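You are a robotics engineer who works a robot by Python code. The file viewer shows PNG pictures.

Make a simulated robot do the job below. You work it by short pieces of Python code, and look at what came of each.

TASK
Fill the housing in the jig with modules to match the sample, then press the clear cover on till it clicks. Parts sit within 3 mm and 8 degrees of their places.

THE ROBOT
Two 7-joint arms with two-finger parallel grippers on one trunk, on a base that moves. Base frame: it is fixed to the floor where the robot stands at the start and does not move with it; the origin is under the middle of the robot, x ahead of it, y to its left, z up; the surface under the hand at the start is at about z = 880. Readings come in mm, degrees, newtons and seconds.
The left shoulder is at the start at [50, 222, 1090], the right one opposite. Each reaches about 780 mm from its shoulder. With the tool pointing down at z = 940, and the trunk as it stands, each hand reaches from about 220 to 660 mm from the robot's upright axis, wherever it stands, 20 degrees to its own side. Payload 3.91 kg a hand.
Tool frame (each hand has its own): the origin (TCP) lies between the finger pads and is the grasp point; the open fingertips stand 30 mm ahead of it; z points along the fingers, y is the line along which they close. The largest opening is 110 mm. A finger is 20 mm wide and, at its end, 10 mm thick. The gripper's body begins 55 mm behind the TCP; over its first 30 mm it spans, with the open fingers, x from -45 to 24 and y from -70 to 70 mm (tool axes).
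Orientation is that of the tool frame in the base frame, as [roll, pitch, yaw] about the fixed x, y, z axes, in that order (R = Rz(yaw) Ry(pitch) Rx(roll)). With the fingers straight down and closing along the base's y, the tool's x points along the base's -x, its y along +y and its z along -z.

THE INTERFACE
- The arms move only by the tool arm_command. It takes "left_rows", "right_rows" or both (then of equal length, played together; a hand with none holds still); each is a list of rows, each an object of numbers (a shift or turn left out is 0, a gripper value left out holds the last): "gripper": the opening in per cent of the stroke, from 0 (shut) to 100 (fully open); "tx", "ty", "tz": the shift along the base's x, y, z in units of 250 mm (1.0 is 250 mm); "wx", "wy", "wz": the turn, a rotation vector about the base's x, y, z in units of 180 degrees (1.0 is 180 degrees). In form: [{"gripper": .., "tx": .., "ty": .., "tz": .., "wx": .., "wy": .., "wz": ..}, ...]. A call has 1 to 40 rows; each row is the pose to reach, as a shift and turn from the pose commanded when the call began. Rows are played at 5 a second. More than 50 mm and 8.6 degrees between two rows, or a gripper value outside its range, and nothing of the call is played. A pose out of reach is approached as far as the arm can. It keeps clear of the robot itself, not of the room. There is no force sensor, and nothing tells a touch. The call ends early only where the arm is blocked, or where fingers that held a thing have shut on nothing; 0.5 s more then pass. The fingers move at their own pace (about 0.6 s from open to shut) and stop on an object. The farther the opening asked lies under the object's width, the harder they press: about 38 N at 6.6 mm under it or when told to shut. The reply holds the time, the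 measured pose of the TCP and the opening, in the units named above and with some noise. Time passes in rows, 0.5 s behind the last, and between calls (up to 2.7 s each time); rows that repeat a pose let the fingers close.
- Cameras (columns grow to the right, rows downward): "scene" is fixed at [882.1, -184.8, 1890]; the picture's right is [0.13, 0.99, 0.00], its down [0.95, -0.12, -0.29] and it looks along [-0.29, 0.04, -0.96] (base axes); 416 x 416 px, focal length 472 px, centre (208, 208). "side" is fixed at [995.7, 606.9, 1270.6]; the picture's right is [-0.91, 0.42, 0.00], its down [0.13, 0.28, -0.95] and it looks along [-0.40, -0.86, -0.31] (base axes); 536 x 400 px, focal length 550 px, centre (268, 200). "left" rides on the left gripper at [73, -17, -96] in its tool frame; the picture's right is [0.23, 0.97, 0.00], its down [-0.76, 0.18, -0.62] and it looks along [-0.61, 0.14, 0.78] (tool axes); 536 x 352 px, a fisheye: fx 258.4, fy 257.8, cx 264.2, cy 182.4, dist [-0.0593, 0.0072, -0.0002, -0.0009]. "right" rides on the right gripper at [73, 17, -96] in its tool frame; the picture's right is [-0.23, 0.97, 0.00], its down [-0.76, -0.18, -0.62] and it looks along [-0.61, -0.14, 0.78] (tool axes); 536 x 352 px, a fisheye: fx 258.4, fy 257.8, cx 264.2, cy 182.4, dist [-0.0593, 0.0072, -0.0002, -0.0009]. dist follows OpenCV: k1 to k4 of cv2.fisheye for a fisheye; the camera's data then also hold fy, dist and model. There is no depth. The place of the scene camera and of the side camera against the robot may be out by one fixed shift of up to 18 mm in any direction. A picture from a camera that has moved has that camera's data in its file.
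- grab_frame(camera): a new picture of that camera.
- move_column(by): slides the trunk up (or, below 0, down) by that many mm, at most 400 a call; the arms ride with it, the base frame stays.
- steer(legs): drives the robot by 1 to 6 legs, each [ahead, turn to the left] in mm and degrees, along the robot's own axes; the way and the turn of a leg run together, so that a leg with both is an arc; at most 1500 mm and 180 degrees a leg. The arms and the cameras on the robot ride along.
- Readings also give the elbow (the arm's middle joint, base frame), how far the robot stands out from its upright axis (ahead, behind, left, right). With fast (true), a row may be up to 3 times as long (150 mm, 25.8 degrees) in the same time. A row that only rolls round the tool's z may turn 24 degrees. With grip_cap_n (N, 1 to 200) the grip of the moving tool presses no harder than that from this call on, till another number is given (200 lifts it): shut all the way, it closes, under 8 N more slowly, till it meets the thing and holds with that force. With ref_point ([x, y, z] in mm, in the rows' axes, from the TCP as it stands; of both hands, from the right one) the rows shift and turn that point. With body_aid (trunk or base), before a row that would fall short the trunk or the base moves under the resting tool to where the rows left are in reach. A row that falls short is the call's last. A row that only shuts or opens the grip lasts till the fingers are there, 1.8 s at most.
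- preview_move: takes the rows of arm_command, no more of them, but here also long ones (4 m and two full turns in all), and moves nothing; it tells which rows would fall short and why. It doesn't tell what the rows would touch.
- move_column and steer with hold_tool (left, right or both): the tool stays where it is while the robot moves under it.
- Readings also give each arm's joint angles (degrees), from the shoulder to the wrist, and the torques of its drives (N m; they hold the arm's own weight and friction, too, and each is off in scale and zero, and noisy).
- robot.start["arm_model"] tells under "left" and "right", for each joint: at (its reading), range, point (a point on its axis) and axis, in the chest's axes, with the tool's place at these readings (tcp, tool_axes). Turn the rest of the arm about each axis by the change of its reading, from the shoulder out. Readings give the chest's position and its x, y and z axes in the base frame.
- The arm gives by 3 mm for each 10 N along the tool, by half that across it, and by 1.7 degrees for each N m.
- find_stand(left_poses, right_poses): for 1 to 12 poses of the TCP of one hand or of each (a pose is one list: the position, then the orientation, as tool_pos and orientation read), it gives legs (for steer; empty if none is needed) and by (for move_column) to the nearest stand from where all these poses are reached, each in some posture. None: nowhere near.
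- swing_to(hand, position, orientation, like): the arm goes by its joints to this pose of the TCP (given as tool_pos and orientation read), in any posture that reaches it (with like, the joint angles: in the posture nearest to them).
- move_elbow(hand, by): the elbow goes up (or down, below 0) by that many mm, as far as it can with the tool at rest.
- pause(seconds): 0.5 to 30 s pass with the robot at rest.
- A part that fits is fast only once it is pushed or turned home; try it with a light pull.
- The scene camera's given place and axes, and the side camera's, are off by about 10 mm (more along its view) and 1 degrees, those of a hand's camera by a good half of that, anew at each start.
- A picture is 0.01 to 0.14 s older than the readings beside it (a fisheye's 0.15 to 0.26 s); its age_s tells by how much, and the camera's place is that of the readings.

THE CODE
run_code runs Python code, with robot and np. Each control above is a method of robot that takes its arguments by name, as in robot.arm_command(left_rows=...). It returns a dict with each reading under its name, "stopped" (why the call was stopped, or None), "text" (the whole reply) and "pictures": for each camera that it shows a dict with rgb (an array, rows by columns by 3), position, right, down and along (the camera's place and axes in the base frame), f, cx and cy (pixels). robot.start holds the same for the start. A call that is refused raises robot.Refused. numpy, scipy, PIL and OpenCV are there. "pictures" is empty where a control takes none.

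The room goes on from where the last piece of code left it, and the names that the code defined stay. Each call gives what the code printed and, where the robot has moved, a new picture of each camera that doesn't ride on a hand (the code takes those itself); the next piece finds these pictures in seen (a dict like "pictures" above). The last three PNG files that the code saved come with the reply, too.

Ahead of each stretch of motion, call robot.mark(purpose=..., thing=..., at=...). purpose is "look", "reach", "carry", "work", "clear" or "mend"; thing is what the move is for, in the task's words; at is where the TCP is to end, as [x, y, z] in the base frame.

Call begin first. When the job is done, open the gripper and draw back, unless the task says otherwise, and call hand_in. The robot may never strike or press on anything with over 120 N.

Request:
begin()

```text
The code runs in /workdir/runs/start0.
t: 0.0
left_tool_pos: [456.5, 48.0, 1129.2]
left_orientation: [-179.9, 0.0, -179.9]
left_width: 109.8
left_joint angles: [114.8, 14.5, -82.3, 72.0, -70.3, 109.8, -117.3]
left_joint torques: [13.84, 0.45, 4.11, -0.75, 0.06, 0.06, -0.03]
left_elbow: [315.6, 278.7, 1217.1]
right_tool_pos: [360.0, -296.8, 1227.3]
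right_orientation: [179.9, -0.1, -180.0]
right_width: 110.1
right_joint angles: [-13.7, 137.6, 43.3, 85.7, -42.6, 109.2, -151.2]
right_joint torques: [8.09, 6.13, 4.11, -3.42, -0.14, 0.1, -0.04]
right_elbow: [119.2, -412.3, 1308.6]
trunk travel left (down, up): [-332.0, 151.0]
robot x, y, heading: [-0.5, -4.5, -0.3]
stands out: [501.0, 293.0, 343.0, 486.0]
chest position: [0.8, 0.4, 1092.0]
chest axes: [[1.0, 0.0, 0.0], [0.0, 1.0, 0.0], [0.0, 0.0, 1.0]]
at 0 s; pictures: scene, side
```

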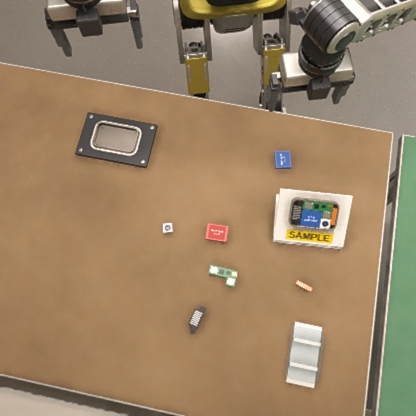

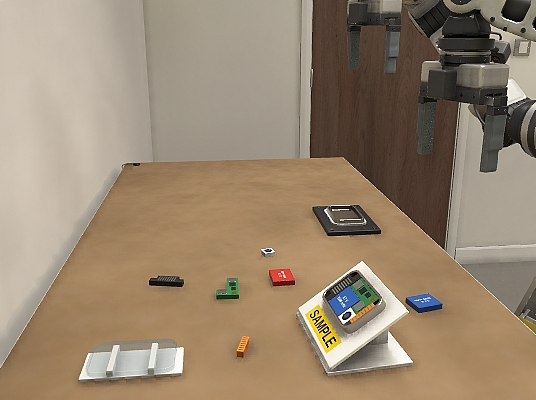

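```python
from PIL import Image
import cv2, json
print({k:v for k,v in robot.start.items() if k not in ('pictures','text')})
def grab(c):
    r=robot.grab_frame(camera=c)
    return r['pictures'][c]
P={c:grab(c) for c in ['scene','side','left','right']}
for c in P: print(c,{k:v for k,v in P[c].items() if k!='rgb'})
def save(p,name,box=None,s=2):
    im=Image.fromarray(np.asarray(p['rgb'] if isinstance(p,dict) else p).clip(0,255).astype(np.uint8))
    if box: im=im.crop(box)
    im=im.resize((int(im.width*s),int(im.height*s)),Image.BICUBIC); im.save(name)
save(P['scene'],'a.png',s=3);save(P['left'],'b.png');save(P['right'],'c.png')
```

```text
{'stopped': None, 't': 0.0, 'left_tool_pos': [456.5, 48.0, 1129.2], 'left_orientation': [-179.9, 0.0, -179.9], 'left_width': 109.8, 'left_joint angles': [114.8, 14.5, -82.3, 72.0, -70.3, 109.8, -117.3], 'left_joint torques': [13.84, 0.45, 4.11, -0.75, 0.06, 0.06, -0.03], 'left_elbow': [315.6, 278.7, 1217.1], 'right_tool_pos': [360.0, -296.8, 1227.3], 'right_orientation': [179.9, -0.1, -180.0], 'right_width': 110.1, 'right_joint angles': [-13.7, 137.6, 43.3, 85.7, -42.6, 109.2, -151.2], 'right_joint torques': [8.09, 6.13, 4.11, -3.42, -0.14, 0.1, -0.04], 'right_elbow': [119.2, -412.3, 1308.6], 'trunk travel left (down, up)': [-332.0, 151.0], 'robot x, y, heading': [-0.5, -4.5, -0.3], 'stands out': [501.0, 293.0, 343.0, 486.0], 'chest position': [0.8, 0.4, 1092.0], 'chest axes': [[1.0, 0.0, 0.0], [0.0, 1.0, 0.0], [0.0, 0.0, 1.0]], 'arm_model': {'left': {'at': [114.84, 14.49, -82.35, 71.99, -70.28, 109.84, -117.32], 'range': [[-66.0, 170.0], [-23.0, 147.0], [-147.0, 147.0], [2.0, 144.0], [-164.0, 164.0], [-115.0, 115.0], [-172.0, 172.0]], 'point': [[50.0, 157.8, 0.0], [50.0, 222.2, 0.0], [128.4, 244.6, 36.3], [314.9, 277.5, 125.6], [370.4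, 211.2, 163.2], [455.1, 47.7, 229.7], [455.1, 47.6, 174.7]], 'axis': [[0.0, -1.0, 0.0], [-0.4201, 0.0, 0.9075], [-0.8786, -0.2502, -0.4068], [0.4466, -0.1289, -0.8854], [-0.4325, 0.8352, -0.3398], [0.888, 0.4598, -0.0001], [-0.0001, 0.0004, 1.0]], 'slides': [False, False, False, False, False, False, False], 'tcp': [455.1, 47.6, 39.7], 'tool_axes': [[-1.0, -0.001, -0.0001], [-0.001, 1.0, -0.0004], [0.0001, -0.0004, -1.0]]}, 'right': {'at': [-13.74, 137.63, 43.25, 85.68, -42.59, 109.18, -151.23], 'range': [[-66.0, 170.0], [-23.0, 147.0], [-147.0, 147.0], [2.0, 144.0], [-164.0, 164.0], [-115.0, 115.0], [-172.0, 172.0]], 'point': [[50.0, -157.8, 0.0], [50.0, -222.2, 0.0], [65.7, -282.4, 64.1], [118.6, -412.7, 219.1], [197.2, -385.0, 263.3], [359.3, -296.1, 327.7], [359.3, -296.1, 272.7]], 'axis': [[0.0, -1.0, 0.0], [-0.9714, 0.0, 0.2376], [0.1755, -0.6739, 0.7177], [-0.549, 0.5381, 0.6396], [0.8281, 0.454, 0.3288], [-0.481, 0.8767, 0.0007], [-0.0001, 0.0007, -1.0]], 'slides': [False, False, False, False, False, False, False], 'tcp': [359.3, -296.0, 137.7], 'tool_axes': [[-1.0, 0.0004, 0.0001], [0.0004, 1.0, 0.0007], [-0.0001, 0.0007, -1.0]]}}}
scene {'position': array([ 882.1, -184.8, 1890. ]), 'right': array([0.1303, 0.9915, 0.    ]), 'down': array([ 0.9478, -0.1246, -0.2936]), 'along': array([-0.2911,  0.0383, -0.9559]), 'f': 471.6, 'cx': 208.0, 'cy': 208.0, 'age_s': 0.072}
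side {'position': array([ 995.7,  606.9, 1270.6]), 'right': array([-0.9058,  0.4236,  0.    ]), 'down': array([ 0.1299,  0.2777, -0.9519]), 'along': array([-0.4032, -0.8622, -0.3065]), 'f': 549.5, 'cx': 268.0, 'cy': 200.0, 'age_s': 0.09}
left {'position': array([ 383. ,   30.3, 1226.7]), 'right': array([-2.278e-01,  9.737e-01,  5.000e-04]), 'down': array([0.7618, 0.1779, 0.6228]), 'along': array([ 0.6063,  0.1422, -0.7823]), 'f': 258.4, 'cx': 264.2, 'cy': 182.4, 'fy': 257.8, 'dist': array([-0.0593,  0.0072, -0.0002, -0.0009]), 'model': 'fisheye', 'age_s': 0.187}
right {'position': array([ 286.4, -279.8, 1325.7]), 'right': array([2.264e-01, 9.741e-01, 7.000e-04]), 'down': array([ 0.763 , -0.1777,  0.6215]), 'along': array([ 0.6055, -0.1401, -0.7834]), 'f': 258.4, 'cx': 264.2, 'cy': 182.4, 'fy': 257.8, 'dist': array([-0.0593,  0.0072, -0.0002, -0.0009]), 'model': 'fisheye', 'age_s': 0.213}
at 0 s; pictures: a.png, b.png, c.png
```

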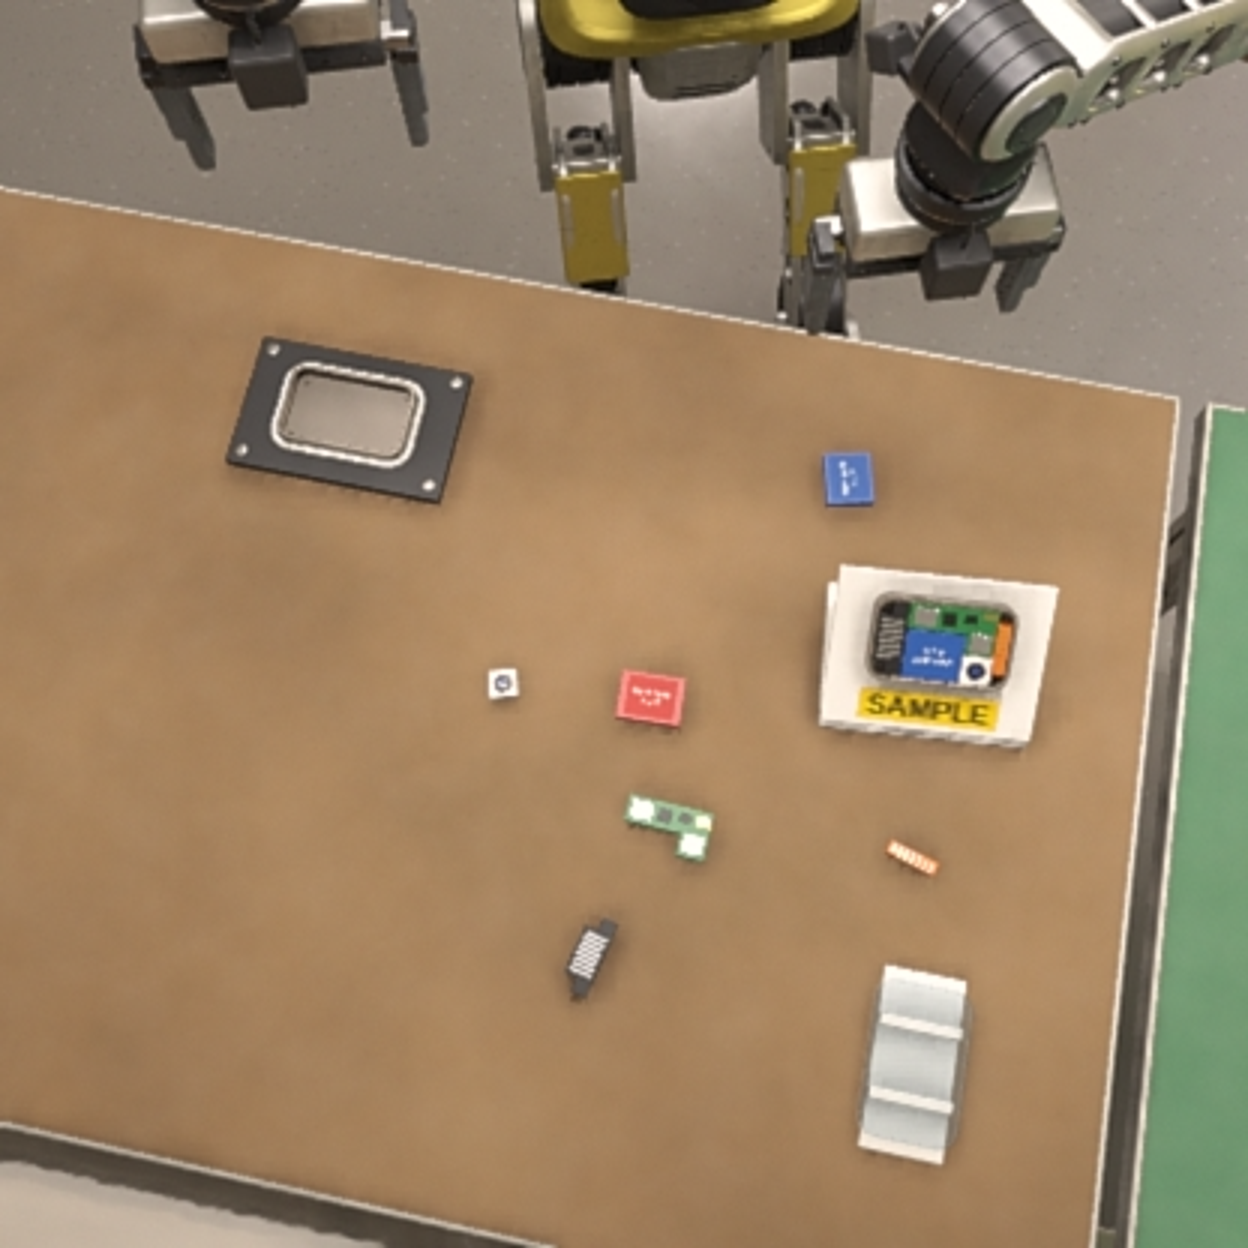

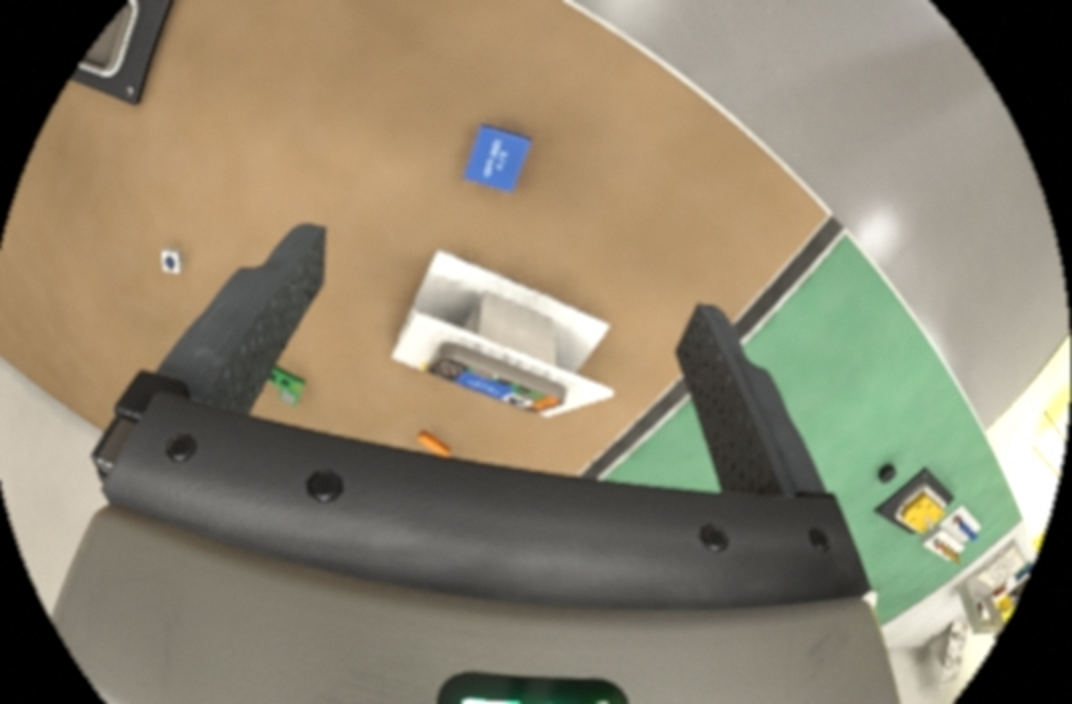

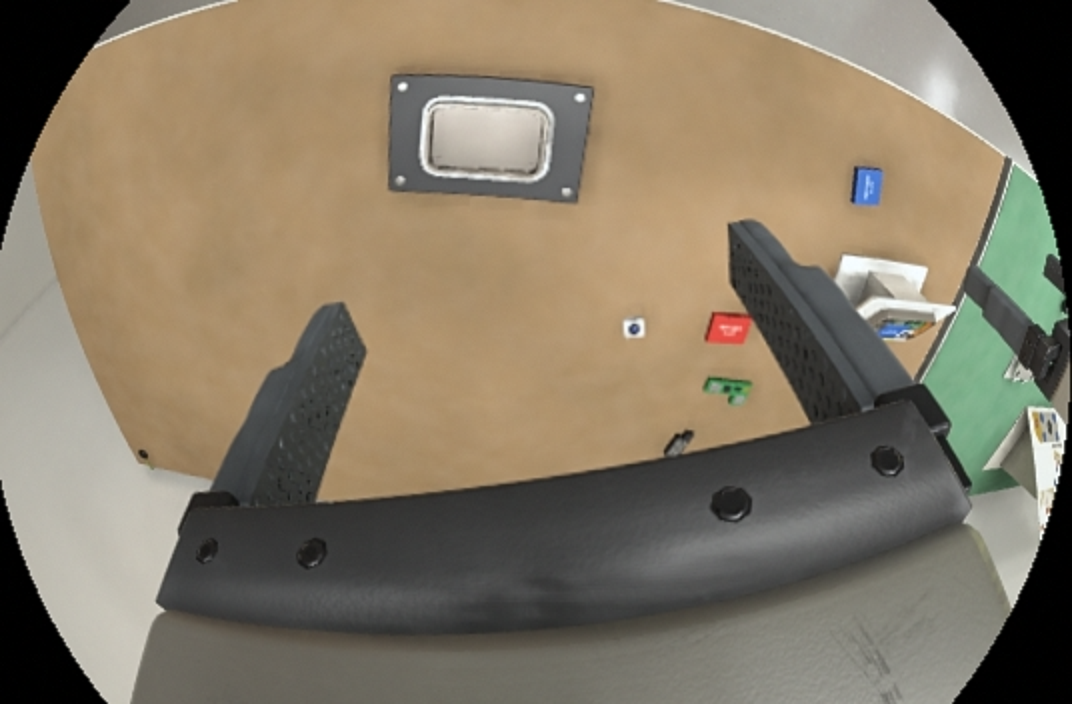

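```python
def avg(c,n=8):
    ps=[grab(c) for _ in range(n)]
    p=dict(ps[-1]); p['rgb']=np.mean([q['rgb'].astype(float) for q in ps],0)
    for k in ['position','right','down','along']: p[k]=np.mean([q[k] for q in ps],0)
    return p
S0=avg('scene',12); D0=avg('side',12); L0=avg('left',8); R0=avg('right',8)
print(robot.grab_frame(camera='scene')['text'])
save(S0,'a.png',(268,180,360,256),12)
save(D0,'b.png',(285,250,420,380),8)
save(D0,'c.png',(70,235,300,395),5)
```

```text
taken
at 0 s; pictures: a.png, b.png, c.png
```

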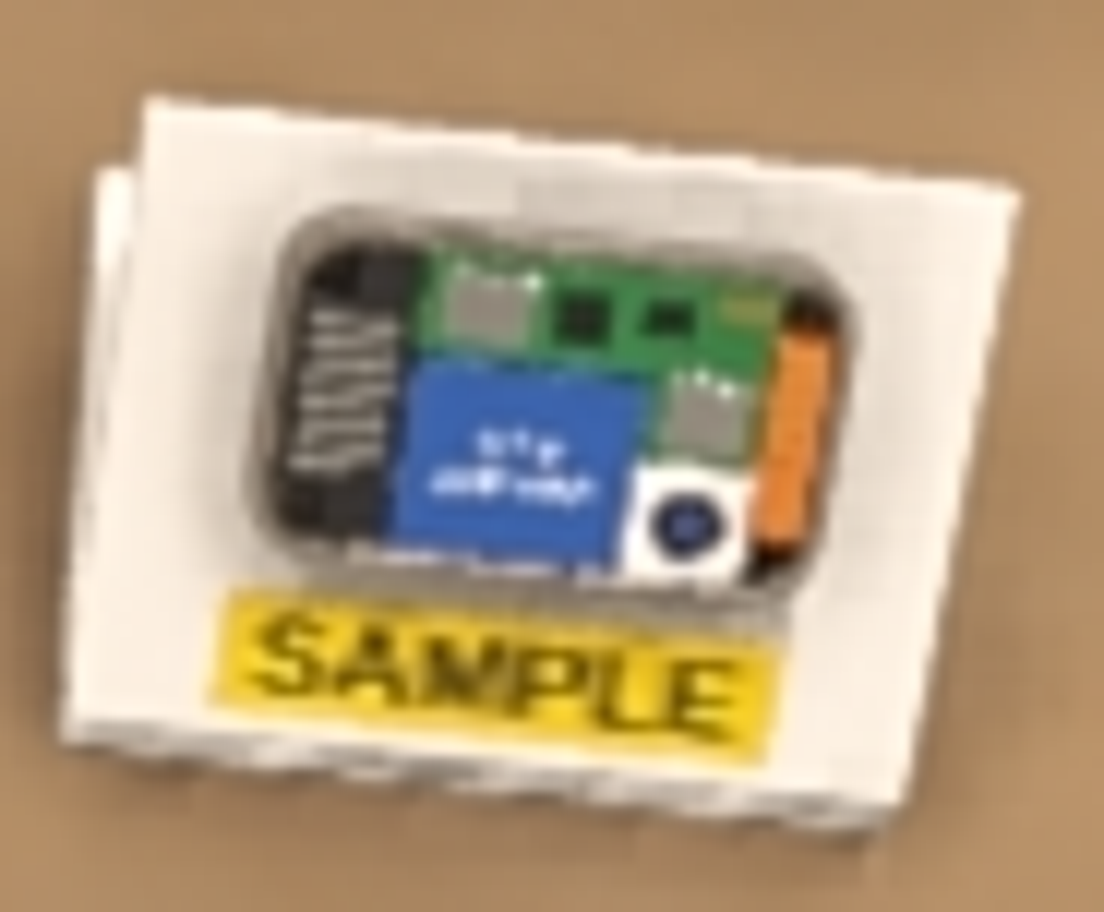

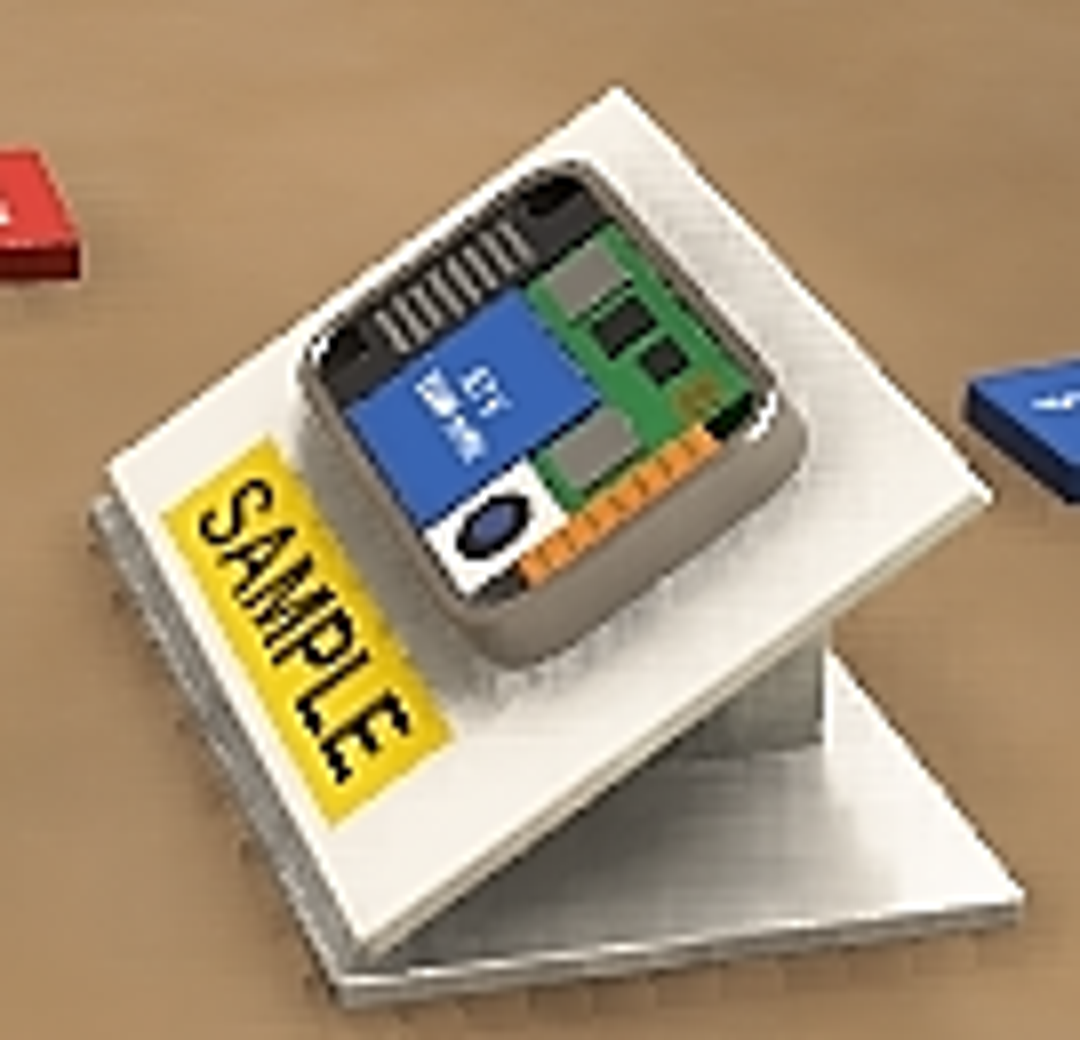

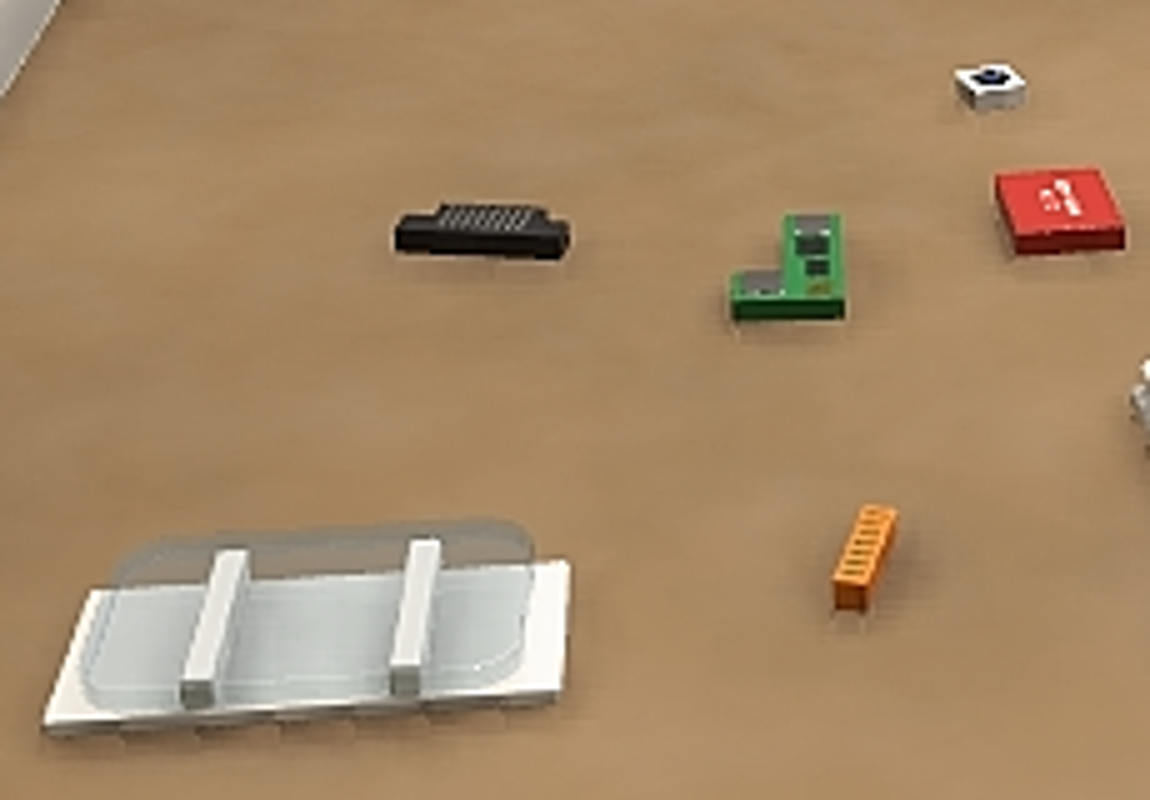

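```python
from scipy.spatial.transform import Rotation as Rot
from scipy.optimize import least_squares
def camR(p):
    M=np.array([p['right'],p['down'],p['along']]).T
    u,s,vt=np.linalg.svd(M); return u@vt
def proj(p,X):
    X=np.asarray(X,float); c=(X-p['position'])@camR(p)
    if p.get('model')=='fisheye':
        r=np.hypot(c[...,0],c[...,1])+1e-12; th=np.arctan2(r,c[...,2]); k=p['dist']
        td=th*(1+k[0]*th**2+k[1]*th**4+k[2]*th**6+k[3]*th**8)
        return np.stack([p['cx']+p['f']*td*c[...,0]/r,p['cy']+p['fy']*td*c[...,1]/r],-1)
    return np.stack([p['cx']+p['f']*c[...,0]/c[...,2],p['cy']+p['f']*c[...,1]/c[...,2]],-1)
def ray(p,uv):
    uv=np.asarray(uv,float)
    x=(uv[...,0]-p['cx'])/p['f']; y=(uv[...,1]-p['cy'])/p.get('fy',p['f'])
    if p.get('model')=='fisheye':
        td=np.hypot(x,y)+1e-12; th=td.copy(); k=p['dist']
        for _ in range(30): th=td/(1+k[0]*th**2+k[1]*th**4+k[2]*th**6+k[3]*th**8)
        d=np.stack([np.sin(th)*x/td,np.sin(th)*y/td,np.cos(th)],-1)
    else:
        d=np.stack([x,y,np.ones_like(x)],-1); d/=np.linalg.norm(d,axis=-1,keepdims=True)
    return d@camR(p).T
def onz(p,uv,z):
    d=ray(p,uv); t=(z-p['position'][2])/d[...,2]
    return p['position']+d*t[...,None]
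def tri(*a):
    A=np.zeros((3,3));b=np.zeros(3)
    for p,uv in a:
        d=ray(p,uv);M=np.eye(3)-np.outer(d,d);A+=M;b+=M@p['position']
    X=np.linalg.solve(A,b)
    return X,[np.round(proj(p,X)-uv,2) for p,uv in a]
np.set_printoptions(precision=2,suppress=True,linewidth=150)
save(D0,'a.png',(305,195,390,245),12)
save(R0,'b.png',(185,25,305,110),9)
save(S0,'c.png',(68,105,168,175),11)
for n,uv in dict(jig=(116,138),blue=(283,159.5),cam=(167.5,228),red=(217,233),pcb=(223,272),spk=(197,319),orange=(304,286),cover=(304.5,355),sample=(314,213)).items(): print(n,onz(S0,uv,888))
```

```text
jig [ 379.97 -334.88  888.  ]
blue [483.95  41.17 888.  ]
cam [ 610.9  -238.76  888.  ]
red [ 636.25 -132.62  888.  ]
pcb [ 722.78 -131.56  888.  ]
spk [ 812.64 -198.65  888.  ]
orange [774.55  34.16 888.  ]
cover [911.75   8.75 888.  ]
sample [619.06  86.65 888.  ]
at 0 s; pictures: a.png, b.png, c.png
```

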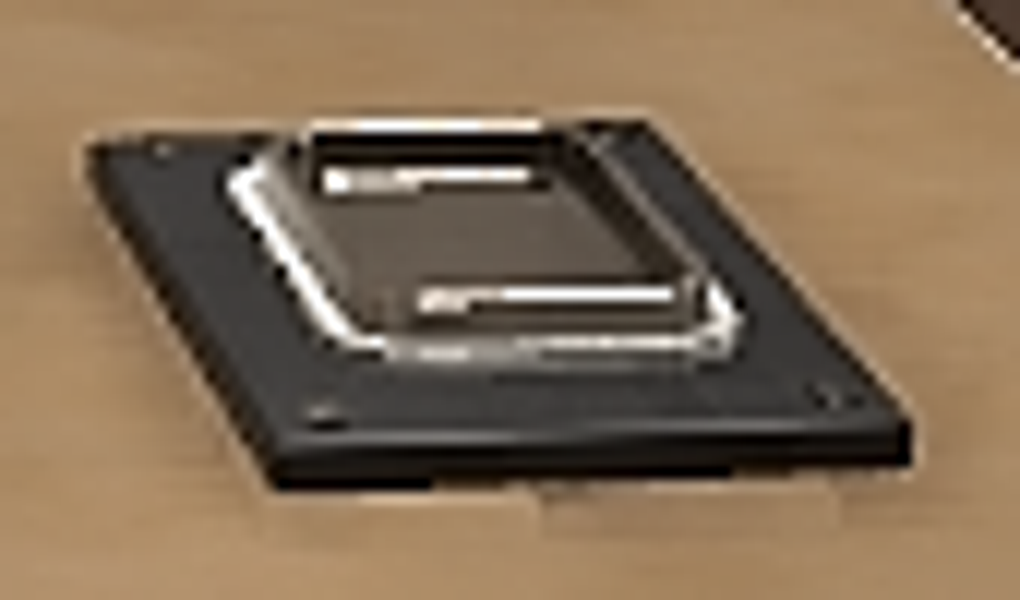

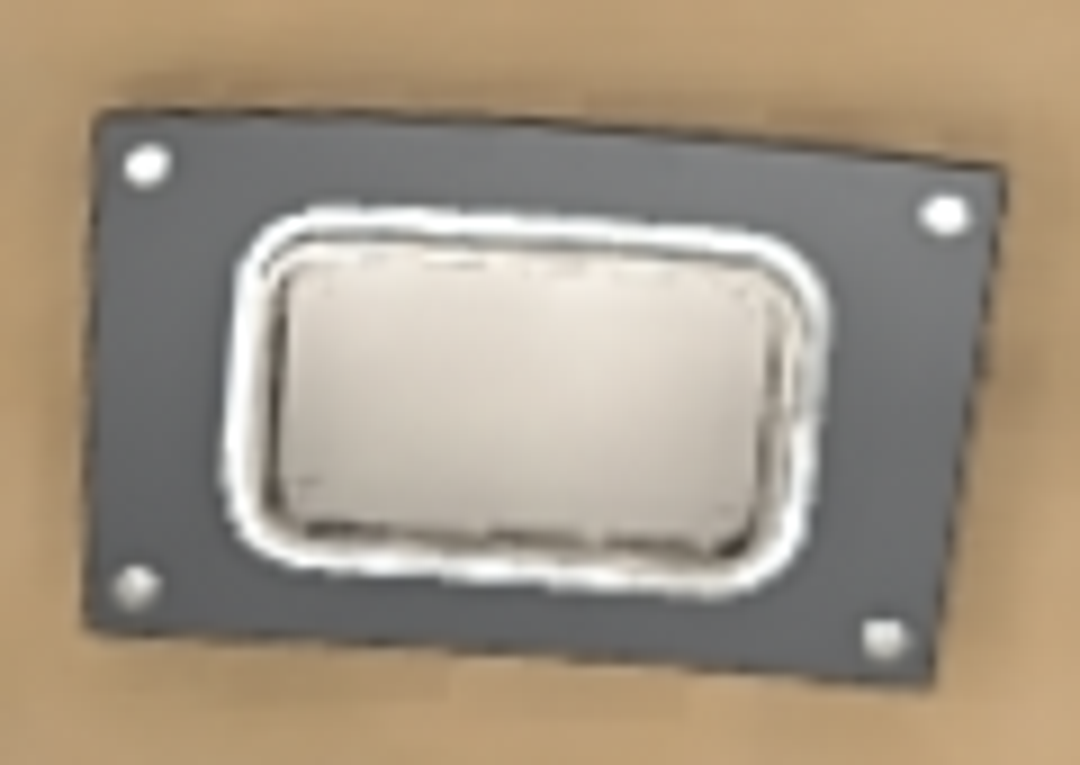

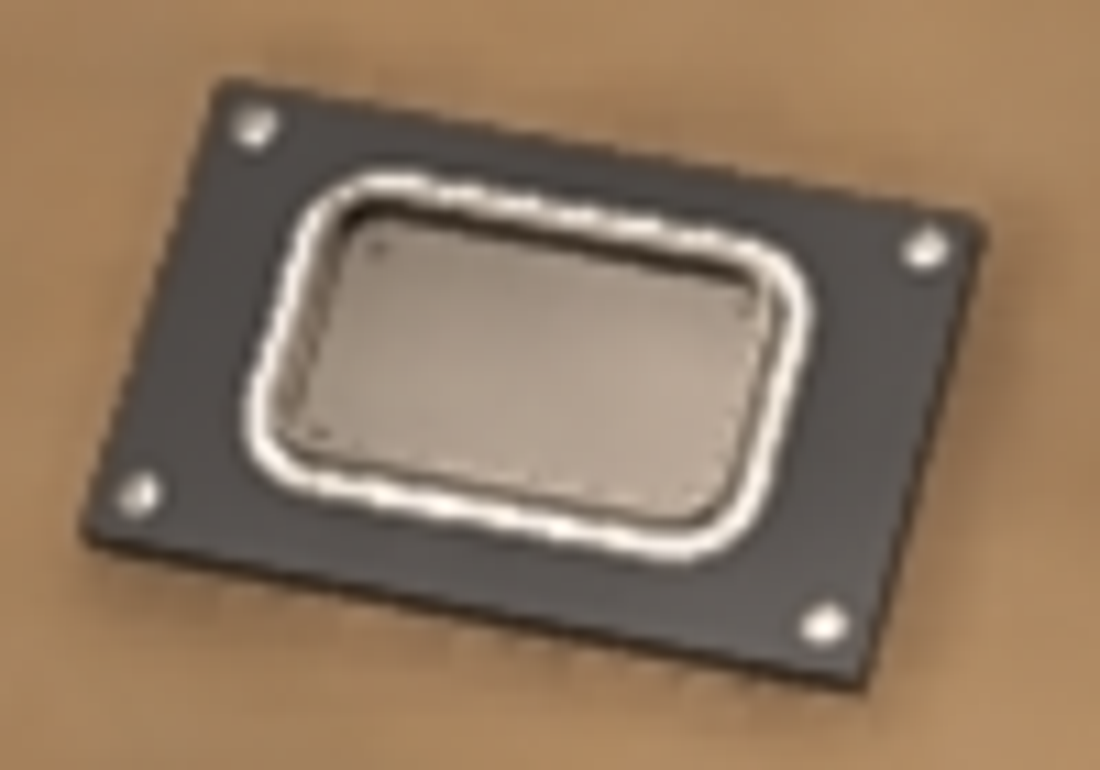

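```python
for uv in [(0,62.5),(200,97),(392.5,132.5),(365,415),(0,374),(185,415)]: print(uv,onz(S0,uv,880))
print('R',[onz(R0,np.array(uv)/2,880) for uv in [(95,48),(235,0),(665,0),(1008,158),(140,460)]])
print('L',[onz(L0,np.array(uv)/2,880) for uv in [(567,0),(830,217)]])
print('blue',tri((S0,(282.7,159)),(D0,(423.5,300.5)),(L0,(248.5,79.5)),(R0,(434.5,93))))
print('cam',tri((S0,(167.3,227.5)),(D0,(267.7,249.5)),(L0,(85,130.5)),(R0,(317,164))))
print('red',tri((S0,(216.7,232.3)),(D0,(281.3,274.5)),(R0,(364.5,164))))
o=[180,0,180]
for nm,l,r in [('cover L',[[912,9,915]+o],None),('cover R',None,[[912,9,915]+o]),('spk R',None,[[812,-199,915]+o]),('orange L',[[775,34,915]+o],None),('pcb R',None,[[722,-132,915]+o]),('all R',None,[[812,-199,915]+o,[380,-335,930]+o])]:
    kw={}
    if l: kw['left_poses']=l
    if r: kw['right_poses']=r
    try: print(nm,robot.find_stand(**kw)['text'])
    except Exception as e: print(nm,e)
save(D0,'a.png',s=2)
save(S0,'b.png',(150,0,330,130),6)
```

```text
(0, 62.5) [ 133.96 -605.65  880.  ]
(200, 97) [ 293.99 -126.97  880.  ]
(392.5, 132.5) [446.68 310.92 880.  ]
(365, 415) [1038.79  107.24  880.  ]
(0, 374) [ 867.83 -607.06  880.  ]
(185, 415) [ 992.48 -245.09  880.  ]
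R [array([  89.22, -722.39,  880.  ]), array([ 154.96, -523.99,  880.  ]), array([ 278.12, -160.78,  880.  ]), array([440.7 , 313.49, 880.  ]), array([  686.66, -1101.21,   880.  ])]
L [array([357.69,  49.68, 880.  ]), array([445.88, 297.21, 880.  ])]
blue (array([478.35,  40.  , 880.76]), [array([-1.1 , -0.43]), array([-1.8 , -1.98]), array([ 6.58, -0.26]), array([-1.69,  0.74])])
cam (array([ 605.08, -240.61,  880.63]), [array([-0.63, -1.08]), array([-2.52, -3.08]), array([ 3.87, -0.68]), array([-0.75, -0.69])])
red (array([ 630.31, -130.8 ,  877.48]), [array([ 0.66, -0.83]), array([-2.06, -0.39]), array([-0.11, -0.75])])
cover L legs: [[0.0, 26.6], [167.7, 0.0], [0.0, -116.6]]
by: 0.0
cover R legs: [[0.0, 26.6], [167.7, 0.0], [0.0, 33.4]]
by: 0.0
spk R legs: [[0.0, -26.6], [167.7, 0.0], [0.0, 86.6]]
by: -100.0
orange L legs: [[0.0, -26.6], [167.7, 0.0], [0.0, -3.4]]
by: 0.0
pcb R legs: [[0.0, 26.6], [167.7, 0.0], [0.0, -11.6]]
by: 0.0
all R legs: [[0.0, -26.6], [167.7, 0.0], [0.0, 86.6]]
by: -100.0
at 0 s; pictures: scene, side, a.png, b.png
```

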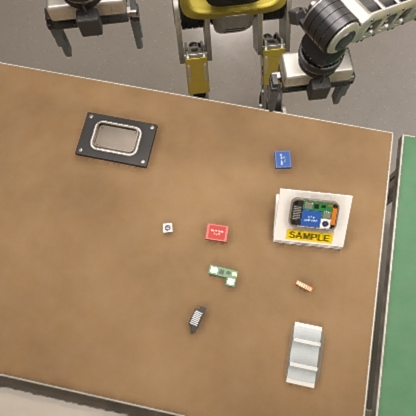

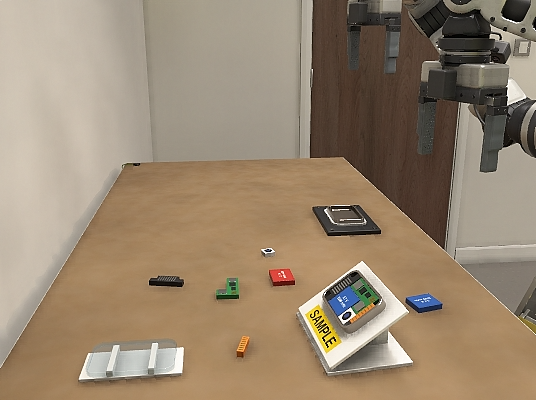

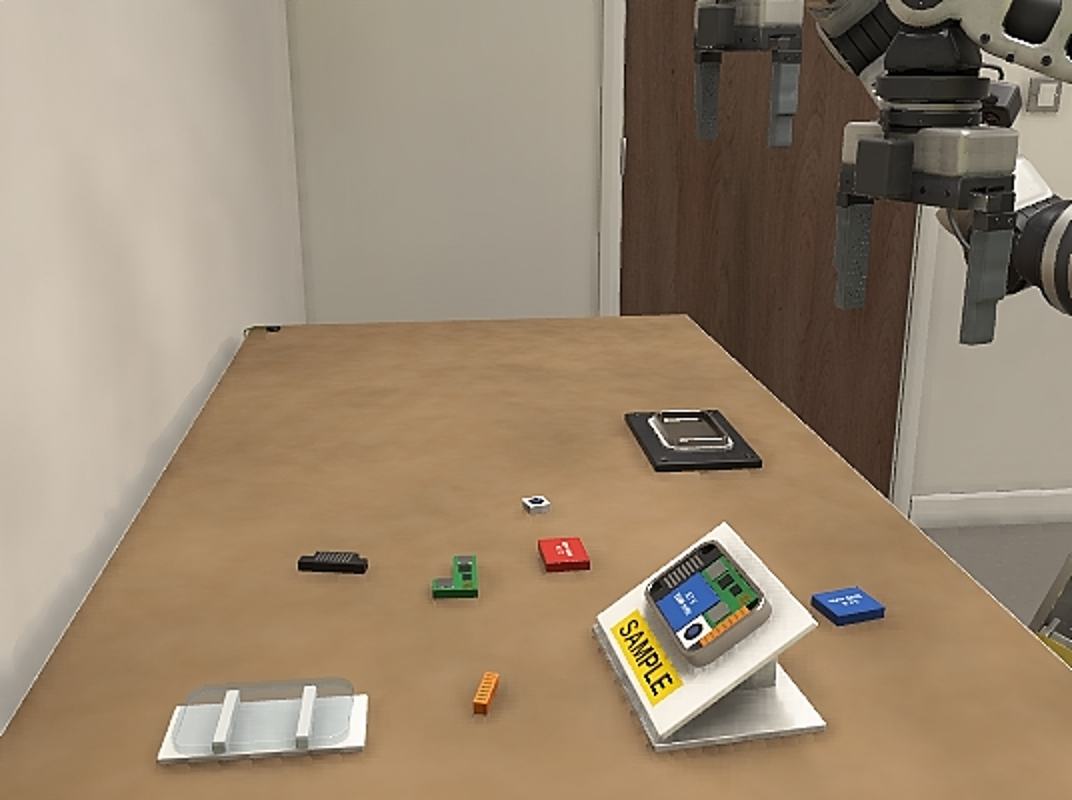

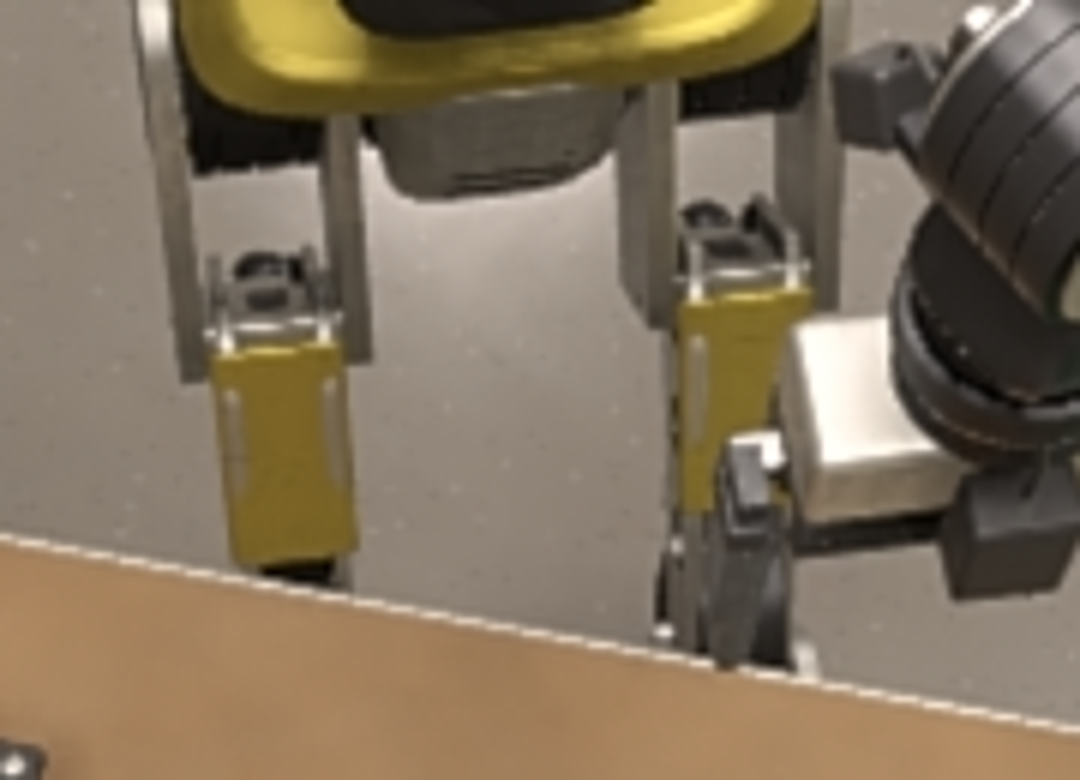

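```python
def zz(o,s,pts): return [np.array(o)+np.array(p)/s for p in pts]
obs={}
def add(c,names,pts):
    for n,p in zip(names,pts): obs.setdefault(n,{})[c]=np.array(p,float)
add('S',['sTL','sTR','sBR'],zz((268,180),12,[(146,97),(1022,190),(903,808)]))
add('D',['sTL','sTR','sBR'],zz((285,250),8,[(617,87),(992,494),(365,950)]))
add('S',['b1','b2','b3','b4'],zz((68,105),11,[(255,126),(926,248),(824,623),(139,494)]))
add('R',['b1','b2','b3','b4'],zz((185,25),9,[(147,164),(945,214),(884,638),(136,586)]))
add('D',['b1','b2','b3','b4'],zz((305,195),12,[(598,135),(830,395),(320,412),(163,150)]))
add('L',['b3'],[(65,45.7)])
add('S',['blue','cam','red'],zz((0,0),3,[(848.5,478),(503,683),(651,697.5)]))
add('D',['blue','cam','red'],[(424,300.5),(268,249.8),(282,274.8)])
add('L',['blue','cam'],[(248.7,79.7),(85.3,130.7)])
add('R',['blue','cam','red'],[(434.7,93.2),(317.2,164.2),(364.8,164.2)])
add('S',['tc'],[(392.5,132.5)]);add('R',['tc'],[(504,79)]);add('L',['tc'],[(415.5,108.5)])
cams=dict(S=S0,D=D0,L=L0,R=R0)
def pert(p,d):
    q=dict(p); M=Rot.from_rotvec(np.radians(d[3:6])).as_matrix()@camR(p)
    q['position']=p['position']+d[:3]; q['right'],q['down'],q['along']=M.T; return q
names=list(obs)
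X0=np.array([tri(*[(cams[c],uv) for c,uv in obs[n].items()])[0] for n in names])
def res(x):
    r=[];cs={}
    for i,c in enumerate('SDLR'):
        d=x[6*i:6*i+6]; cs[c]=pert(cams[c],d); k=1 if c in 'SD' else .55
        r+=list(d[:3]/(7*k))+list(d[3:]/(.6*k))
    X=x[24:].reshape(-1,3)
    for n,Xi in zip(names,X):
        for c,uv in obs[n].items(): r+=list((proj(cs[c],Xi)-uv)/.4)
    Z=dict(zip(names,X[:,2]))
    r+=[(Z['b1']-Z[k])/.2 for k in ['b2','b3','b4']]+[(Z['blue']-Z[k])/.5 for k in ['cam','red']]+[(Z['blue']-Z['tc']-9)/1.5,(Z['tc']-880)/4]
    return np.array(r)
so=least_squares(res,np.r_[np.zeros(24),X0.ravel()])
print(so.cost); print(so.x[:24].reshape(4,6)); XP=dict(zip(names,so.x[24:].reshape(-1,3)))
for n in XP: print(n,XP[n])
dS,dD=so.x[:6],so.x[6:12]
S1,D1,L1,R1=[pert(cams[c],so.x[6*i:6*i+6]) for i,c in enumerate('SDLR')]
def rect(p,O,e1,e2,w,h,s=8):
    # picture with e1 to the right, e2 down, centred at O
    U,V=np.meshgrid((np.arange(int(w*s))+.5)/s-w/2,(np.arange(int(h*s))+.5)/s-h/2)
    X=np.asarray(O)+U[...,None]*np.asarray(e1)+V[...,None]*np.asarray(e2)
    uv=(proj(p,X)-.5).astype(np.float32)
    return cv2.remap(p['rgb'].astype(np.float32),uv[...,0],uv[...,1],cv2.INTER_CUBIC).clip(0,255).astype(np.uint8)
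def grid(im,w,h,s,step=10):
    im=im.copy()
    for u in np.arange(-int(w/2/step)*step,w/2,step):
        for v in np.arange(-int(h/2/step)*step,h/2,step):
            cv2.drawMarker(im,(int((u+w/2)*s),int((v+h/2)*s)),(255,0,255),cv2.MARKER_CROSS,7 if (u or v) else 20,1)
        cv2.putText(im,'%d'%u,(int((u+w/2)*s)-10,12),0,.4,(255,0,255),1)
    for v in np.arange(-int(h/2/step)*step,h/2,step): cv2.putText(im,'%d'%v,(0,int((v+h/2)*s)+4),0,.4,(255,0,255),1)
    return im
e1=XP['sTR']-XP['sTL']; e2=XP['sBR']-XP['sTR']; print(e1,e2,np.linalg.norm(e1),np.linalg.norm(e2))
Os=(XP['sTL']+XP['sBR'])/2
e1[2]=0;e1/=np.linalg.norm(e1); e2-=e1*(e1@e2); e2/=np.linalg.norm(e2); ns=np.cross(e2,e1); print(ns)
for hh in [10,12,14,16,18]:
    a=rect(S1,Os+ns*hh,e1,e2,80,50,3).astype(float);b=rect(D1,Os+ns*hh,e1,e2,80,50,3).astype(float)
    print(hh,np.corrcoef(a.ravel(),b.ravel())[0,1])
save(grid(rect(S1,Os+ns*14,e1,e2,130,100),130,100,8),'a.png',s=1)
save(grid(rect(D1,Os+ns*14,e1,e2,130,100),130,100,8),'b.png',s=1)
save(grid(rect(S1,[700,-80,889],[0,1,0],[1,0,0],400,600,2),400,600,2,50),'c.png',s=1)
```

```text
12.44532696881895
[[-4.08 -0.02 -3.63 -0.33  0.17  0.15]
 [ 7.86 -0.39  1.69 -0.74  0.38 -0.07]
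 [-2.49  2.08  3.09 -0.12  0.06  0.23]
 [ 1.35 -1.96 -3.13 -0.25 -0.23 -0.11]]
sTL [568.85   1.08 956.29]
sTR [604.26 149.09 955.24]
sBR [696.16 126.34 889.65]
b1 [ 311.92 -395.99  890.01]
b2 [ 359.43 -255.99  890.01]
b3 [ 442.59 -284.85  890.02]
b4 [ 394.01 -424.24  890.  ]
blue [476.75  33.43 887.84]
cam [ 603.9  -244.6   888.06]
red [ 628.   -138.66  887.54]
tc [441.83 301.12 880.68]
[ 35.41 148.01  -1.06] [ 91.9  -22.75 -65.59] 152.19531566484068 115.17250424543519
[ 0.55 -0.13  0.82]
10 0.5996358478488304
12 0.7887450919537357
14 0.4843926337894843
16 0.3563737772199241
18 0.32531609396590555
at 0 s; pictures: a.png, b.png, c.png
```

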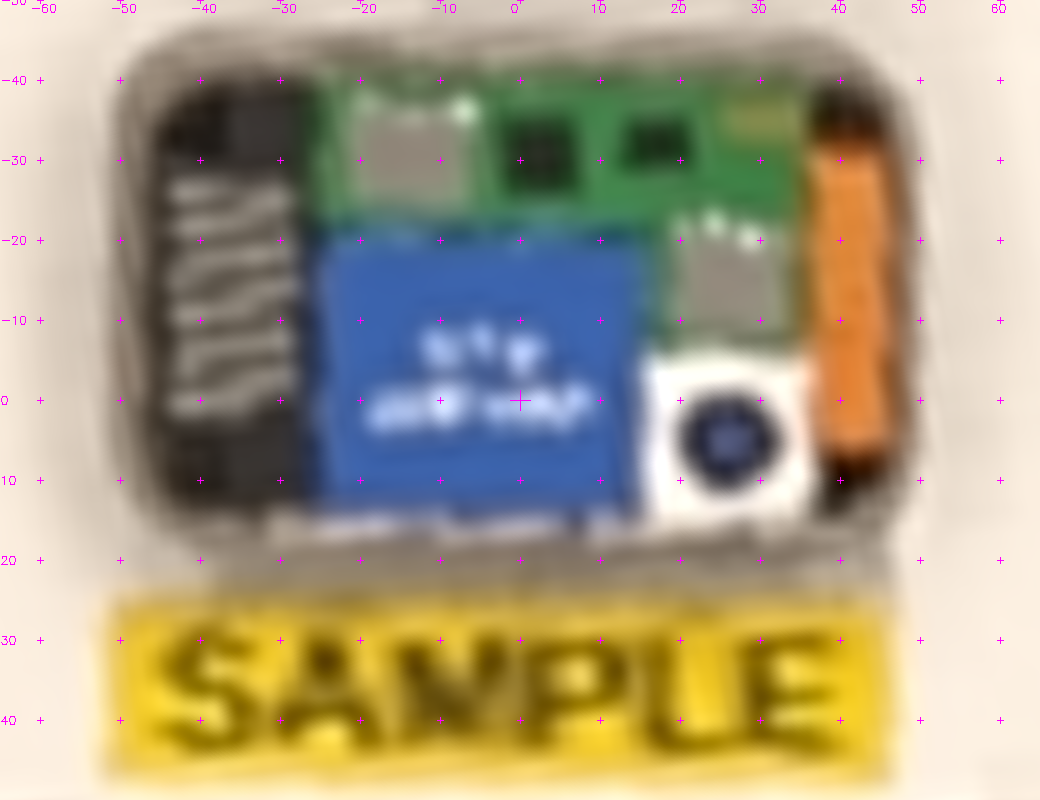

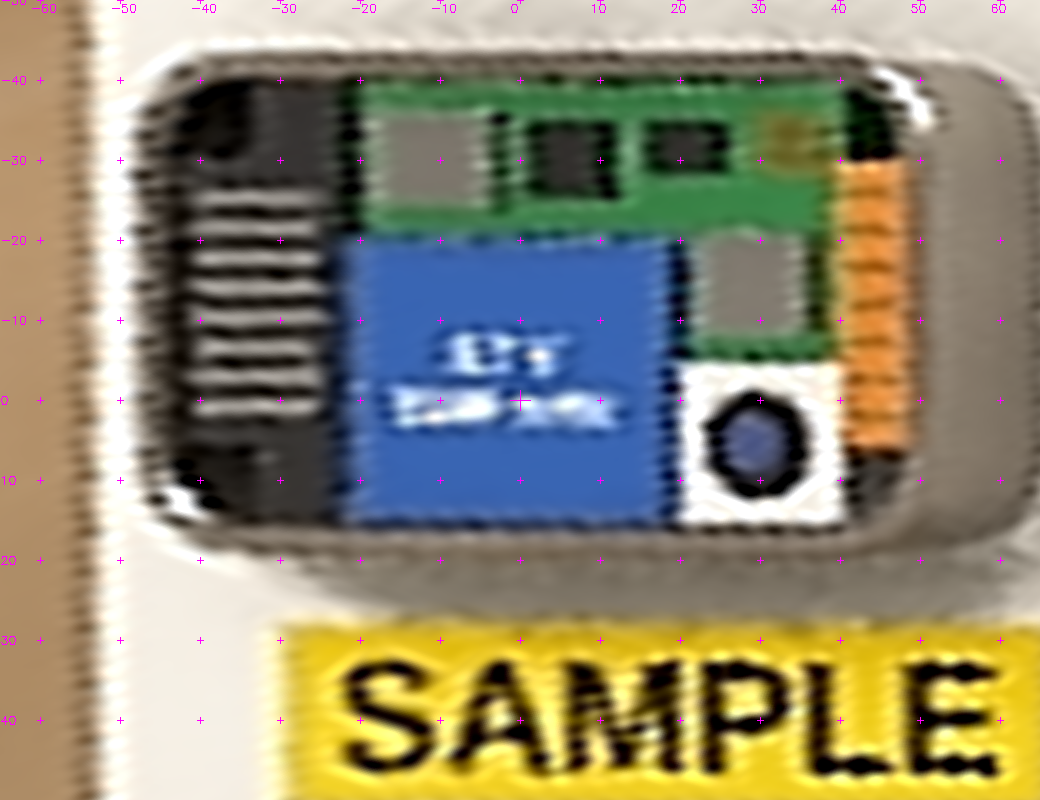

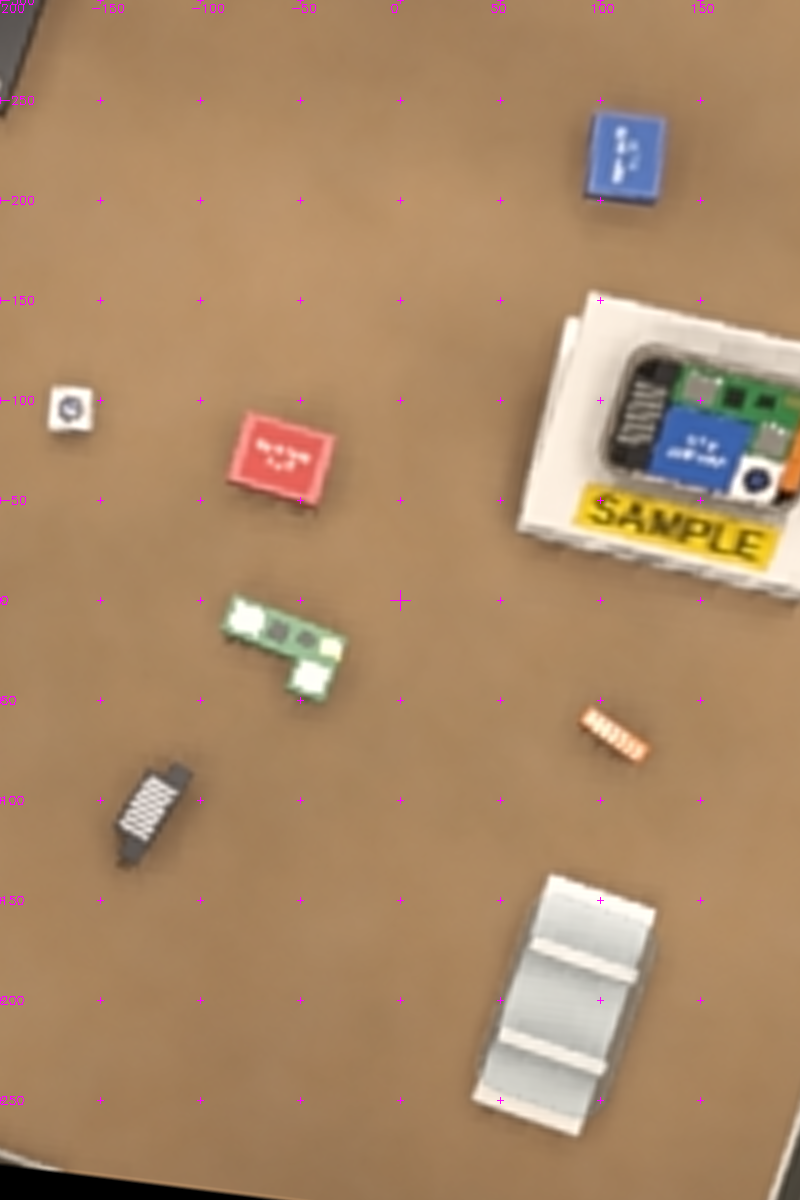

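```python
def ori(psi): return [180,0,(psi+180+180)%360-180]
def fs(l):
    r=robot.find_stand(left_poses=l)
    if not r.get('legs'): return r['text']
    x=np.array([0.,0]);h=0
    for a,t in r['legs']:
        x+=a*np.array([np.cos(np.radians(h)),np.sin(np.radians(h))]);h+=t
    return r['legs'],r['by'],x,h,'u',x@nT-edgeT,'v',x@tT
E=onz(S1,[(0,62.5),(392.5,132.5)],880); tT=(E[1]-E[0])[:2]; tT/=np.linalg.norm(tT); nT=np.array([tT[1],-tT[0]]); edgeT=E[0,:2]@nT
print(nT,edgeT,np.degrees(np.arctan2(nT[1],nT[0])))
for x in [800,850,900,950,1000,1100,1300]:
    print(x,fs([[x,0,915]+ori(161)]))
print(fs([[904,4,925]+ori(161),[806,-204,915]+ori(60),[377,-340,925]+ori(71),[377,-340,925]+ori(-19),[767,28,915]+ori(56),[604,-244,915]+ori(87),[718,-138,915]+ori(69)]))
print(robot.start['text'] if 'text' in robot.start else '')
save(D0,'a.png',(436,200,536,400),5)
save(S0,'b.png',(270,310,340,400),10)
```

```text
[ 0.95 -0.32] 319.2020408529737 -18.895276061818638
800 ([[225.0, 0.0], [0.0, -30.0]], -100.0, array([225.,   0.]), -30.0, 'u', np.float64(-106.32682689301677), 'v', np.float64(72.86386814809214))
850 ([[0.0, 26.6], [167.7, 0.0], [0.0, -116.6]], 0.0, array([149.95,  75.09]), -90.0, 'u', np.float64(-201.64969581807838), 'v', np.float64(119.60240874161738))
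900 ([[0.0, 26.6], [167.7, 0.0], [0.0, -116.6]], 0.0, array([149.95,  75.09]), -90.0, 'u', np.float64(-201.64969581807838), 'v', np.float64(119.60240874161738))
950 legs: None
by: None
1000 legs: None
by: None
1100 legs: None
by: None
1300 legs: None
by: None
([[0.0, -26.6], [167.7, 0.0], [0.0, -33.4]], -100.0, array([149.95, -75.09]), -60.0, 'u', np.float64(-153.0160113957789), 'v', np.float64(-22.48318512249468))
t: 0.0
left_tool_pos: [456.5, 48.0, 1129.2]
left_orientation: [-179.9, 0.0, -179.9]
left_width: 109.8
left_joint angles: [114.8, 14.5, -82.3, 72.0, -70.3, 109.8, -117.3]
left_joint torques: [13.84, 0.45, 4.11, -0.75, 0.06, 0.06, -0.03]
left_elbow: [315.6, 278.7, 1217.1]
right_tool_pos: [360.0, -296.8, 1227.3]
right_orientation: [179.9, -0.1, -180.0]
right_width: 110.1
right_joint angles: [-13.7, 137.6, 43.3, 85.7, -42.6, 109.2, -151.2]
right_joint torques: [8.09, 6.13, 4.11, -3.42, -0.14, 0.1, -0.04]
right_elbow: [119.2, -412.3, 1308.6]
trunk travel left (down, up): [-332.0, 151.0]
robot x, y, heading: [-0.5, -4.5, -0.3]
stands out: [501.0, 293.0, 343.0, 486.0]
chest position: [0.8, 0.4, 1092.0]
chest axes: [[1.0, 0.0, 0.0], [0.0, 1.0, 0.0], [0.0, 0.0, 1.0]]
at 0 s; pictures: scene, side, a.png, b.png
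```

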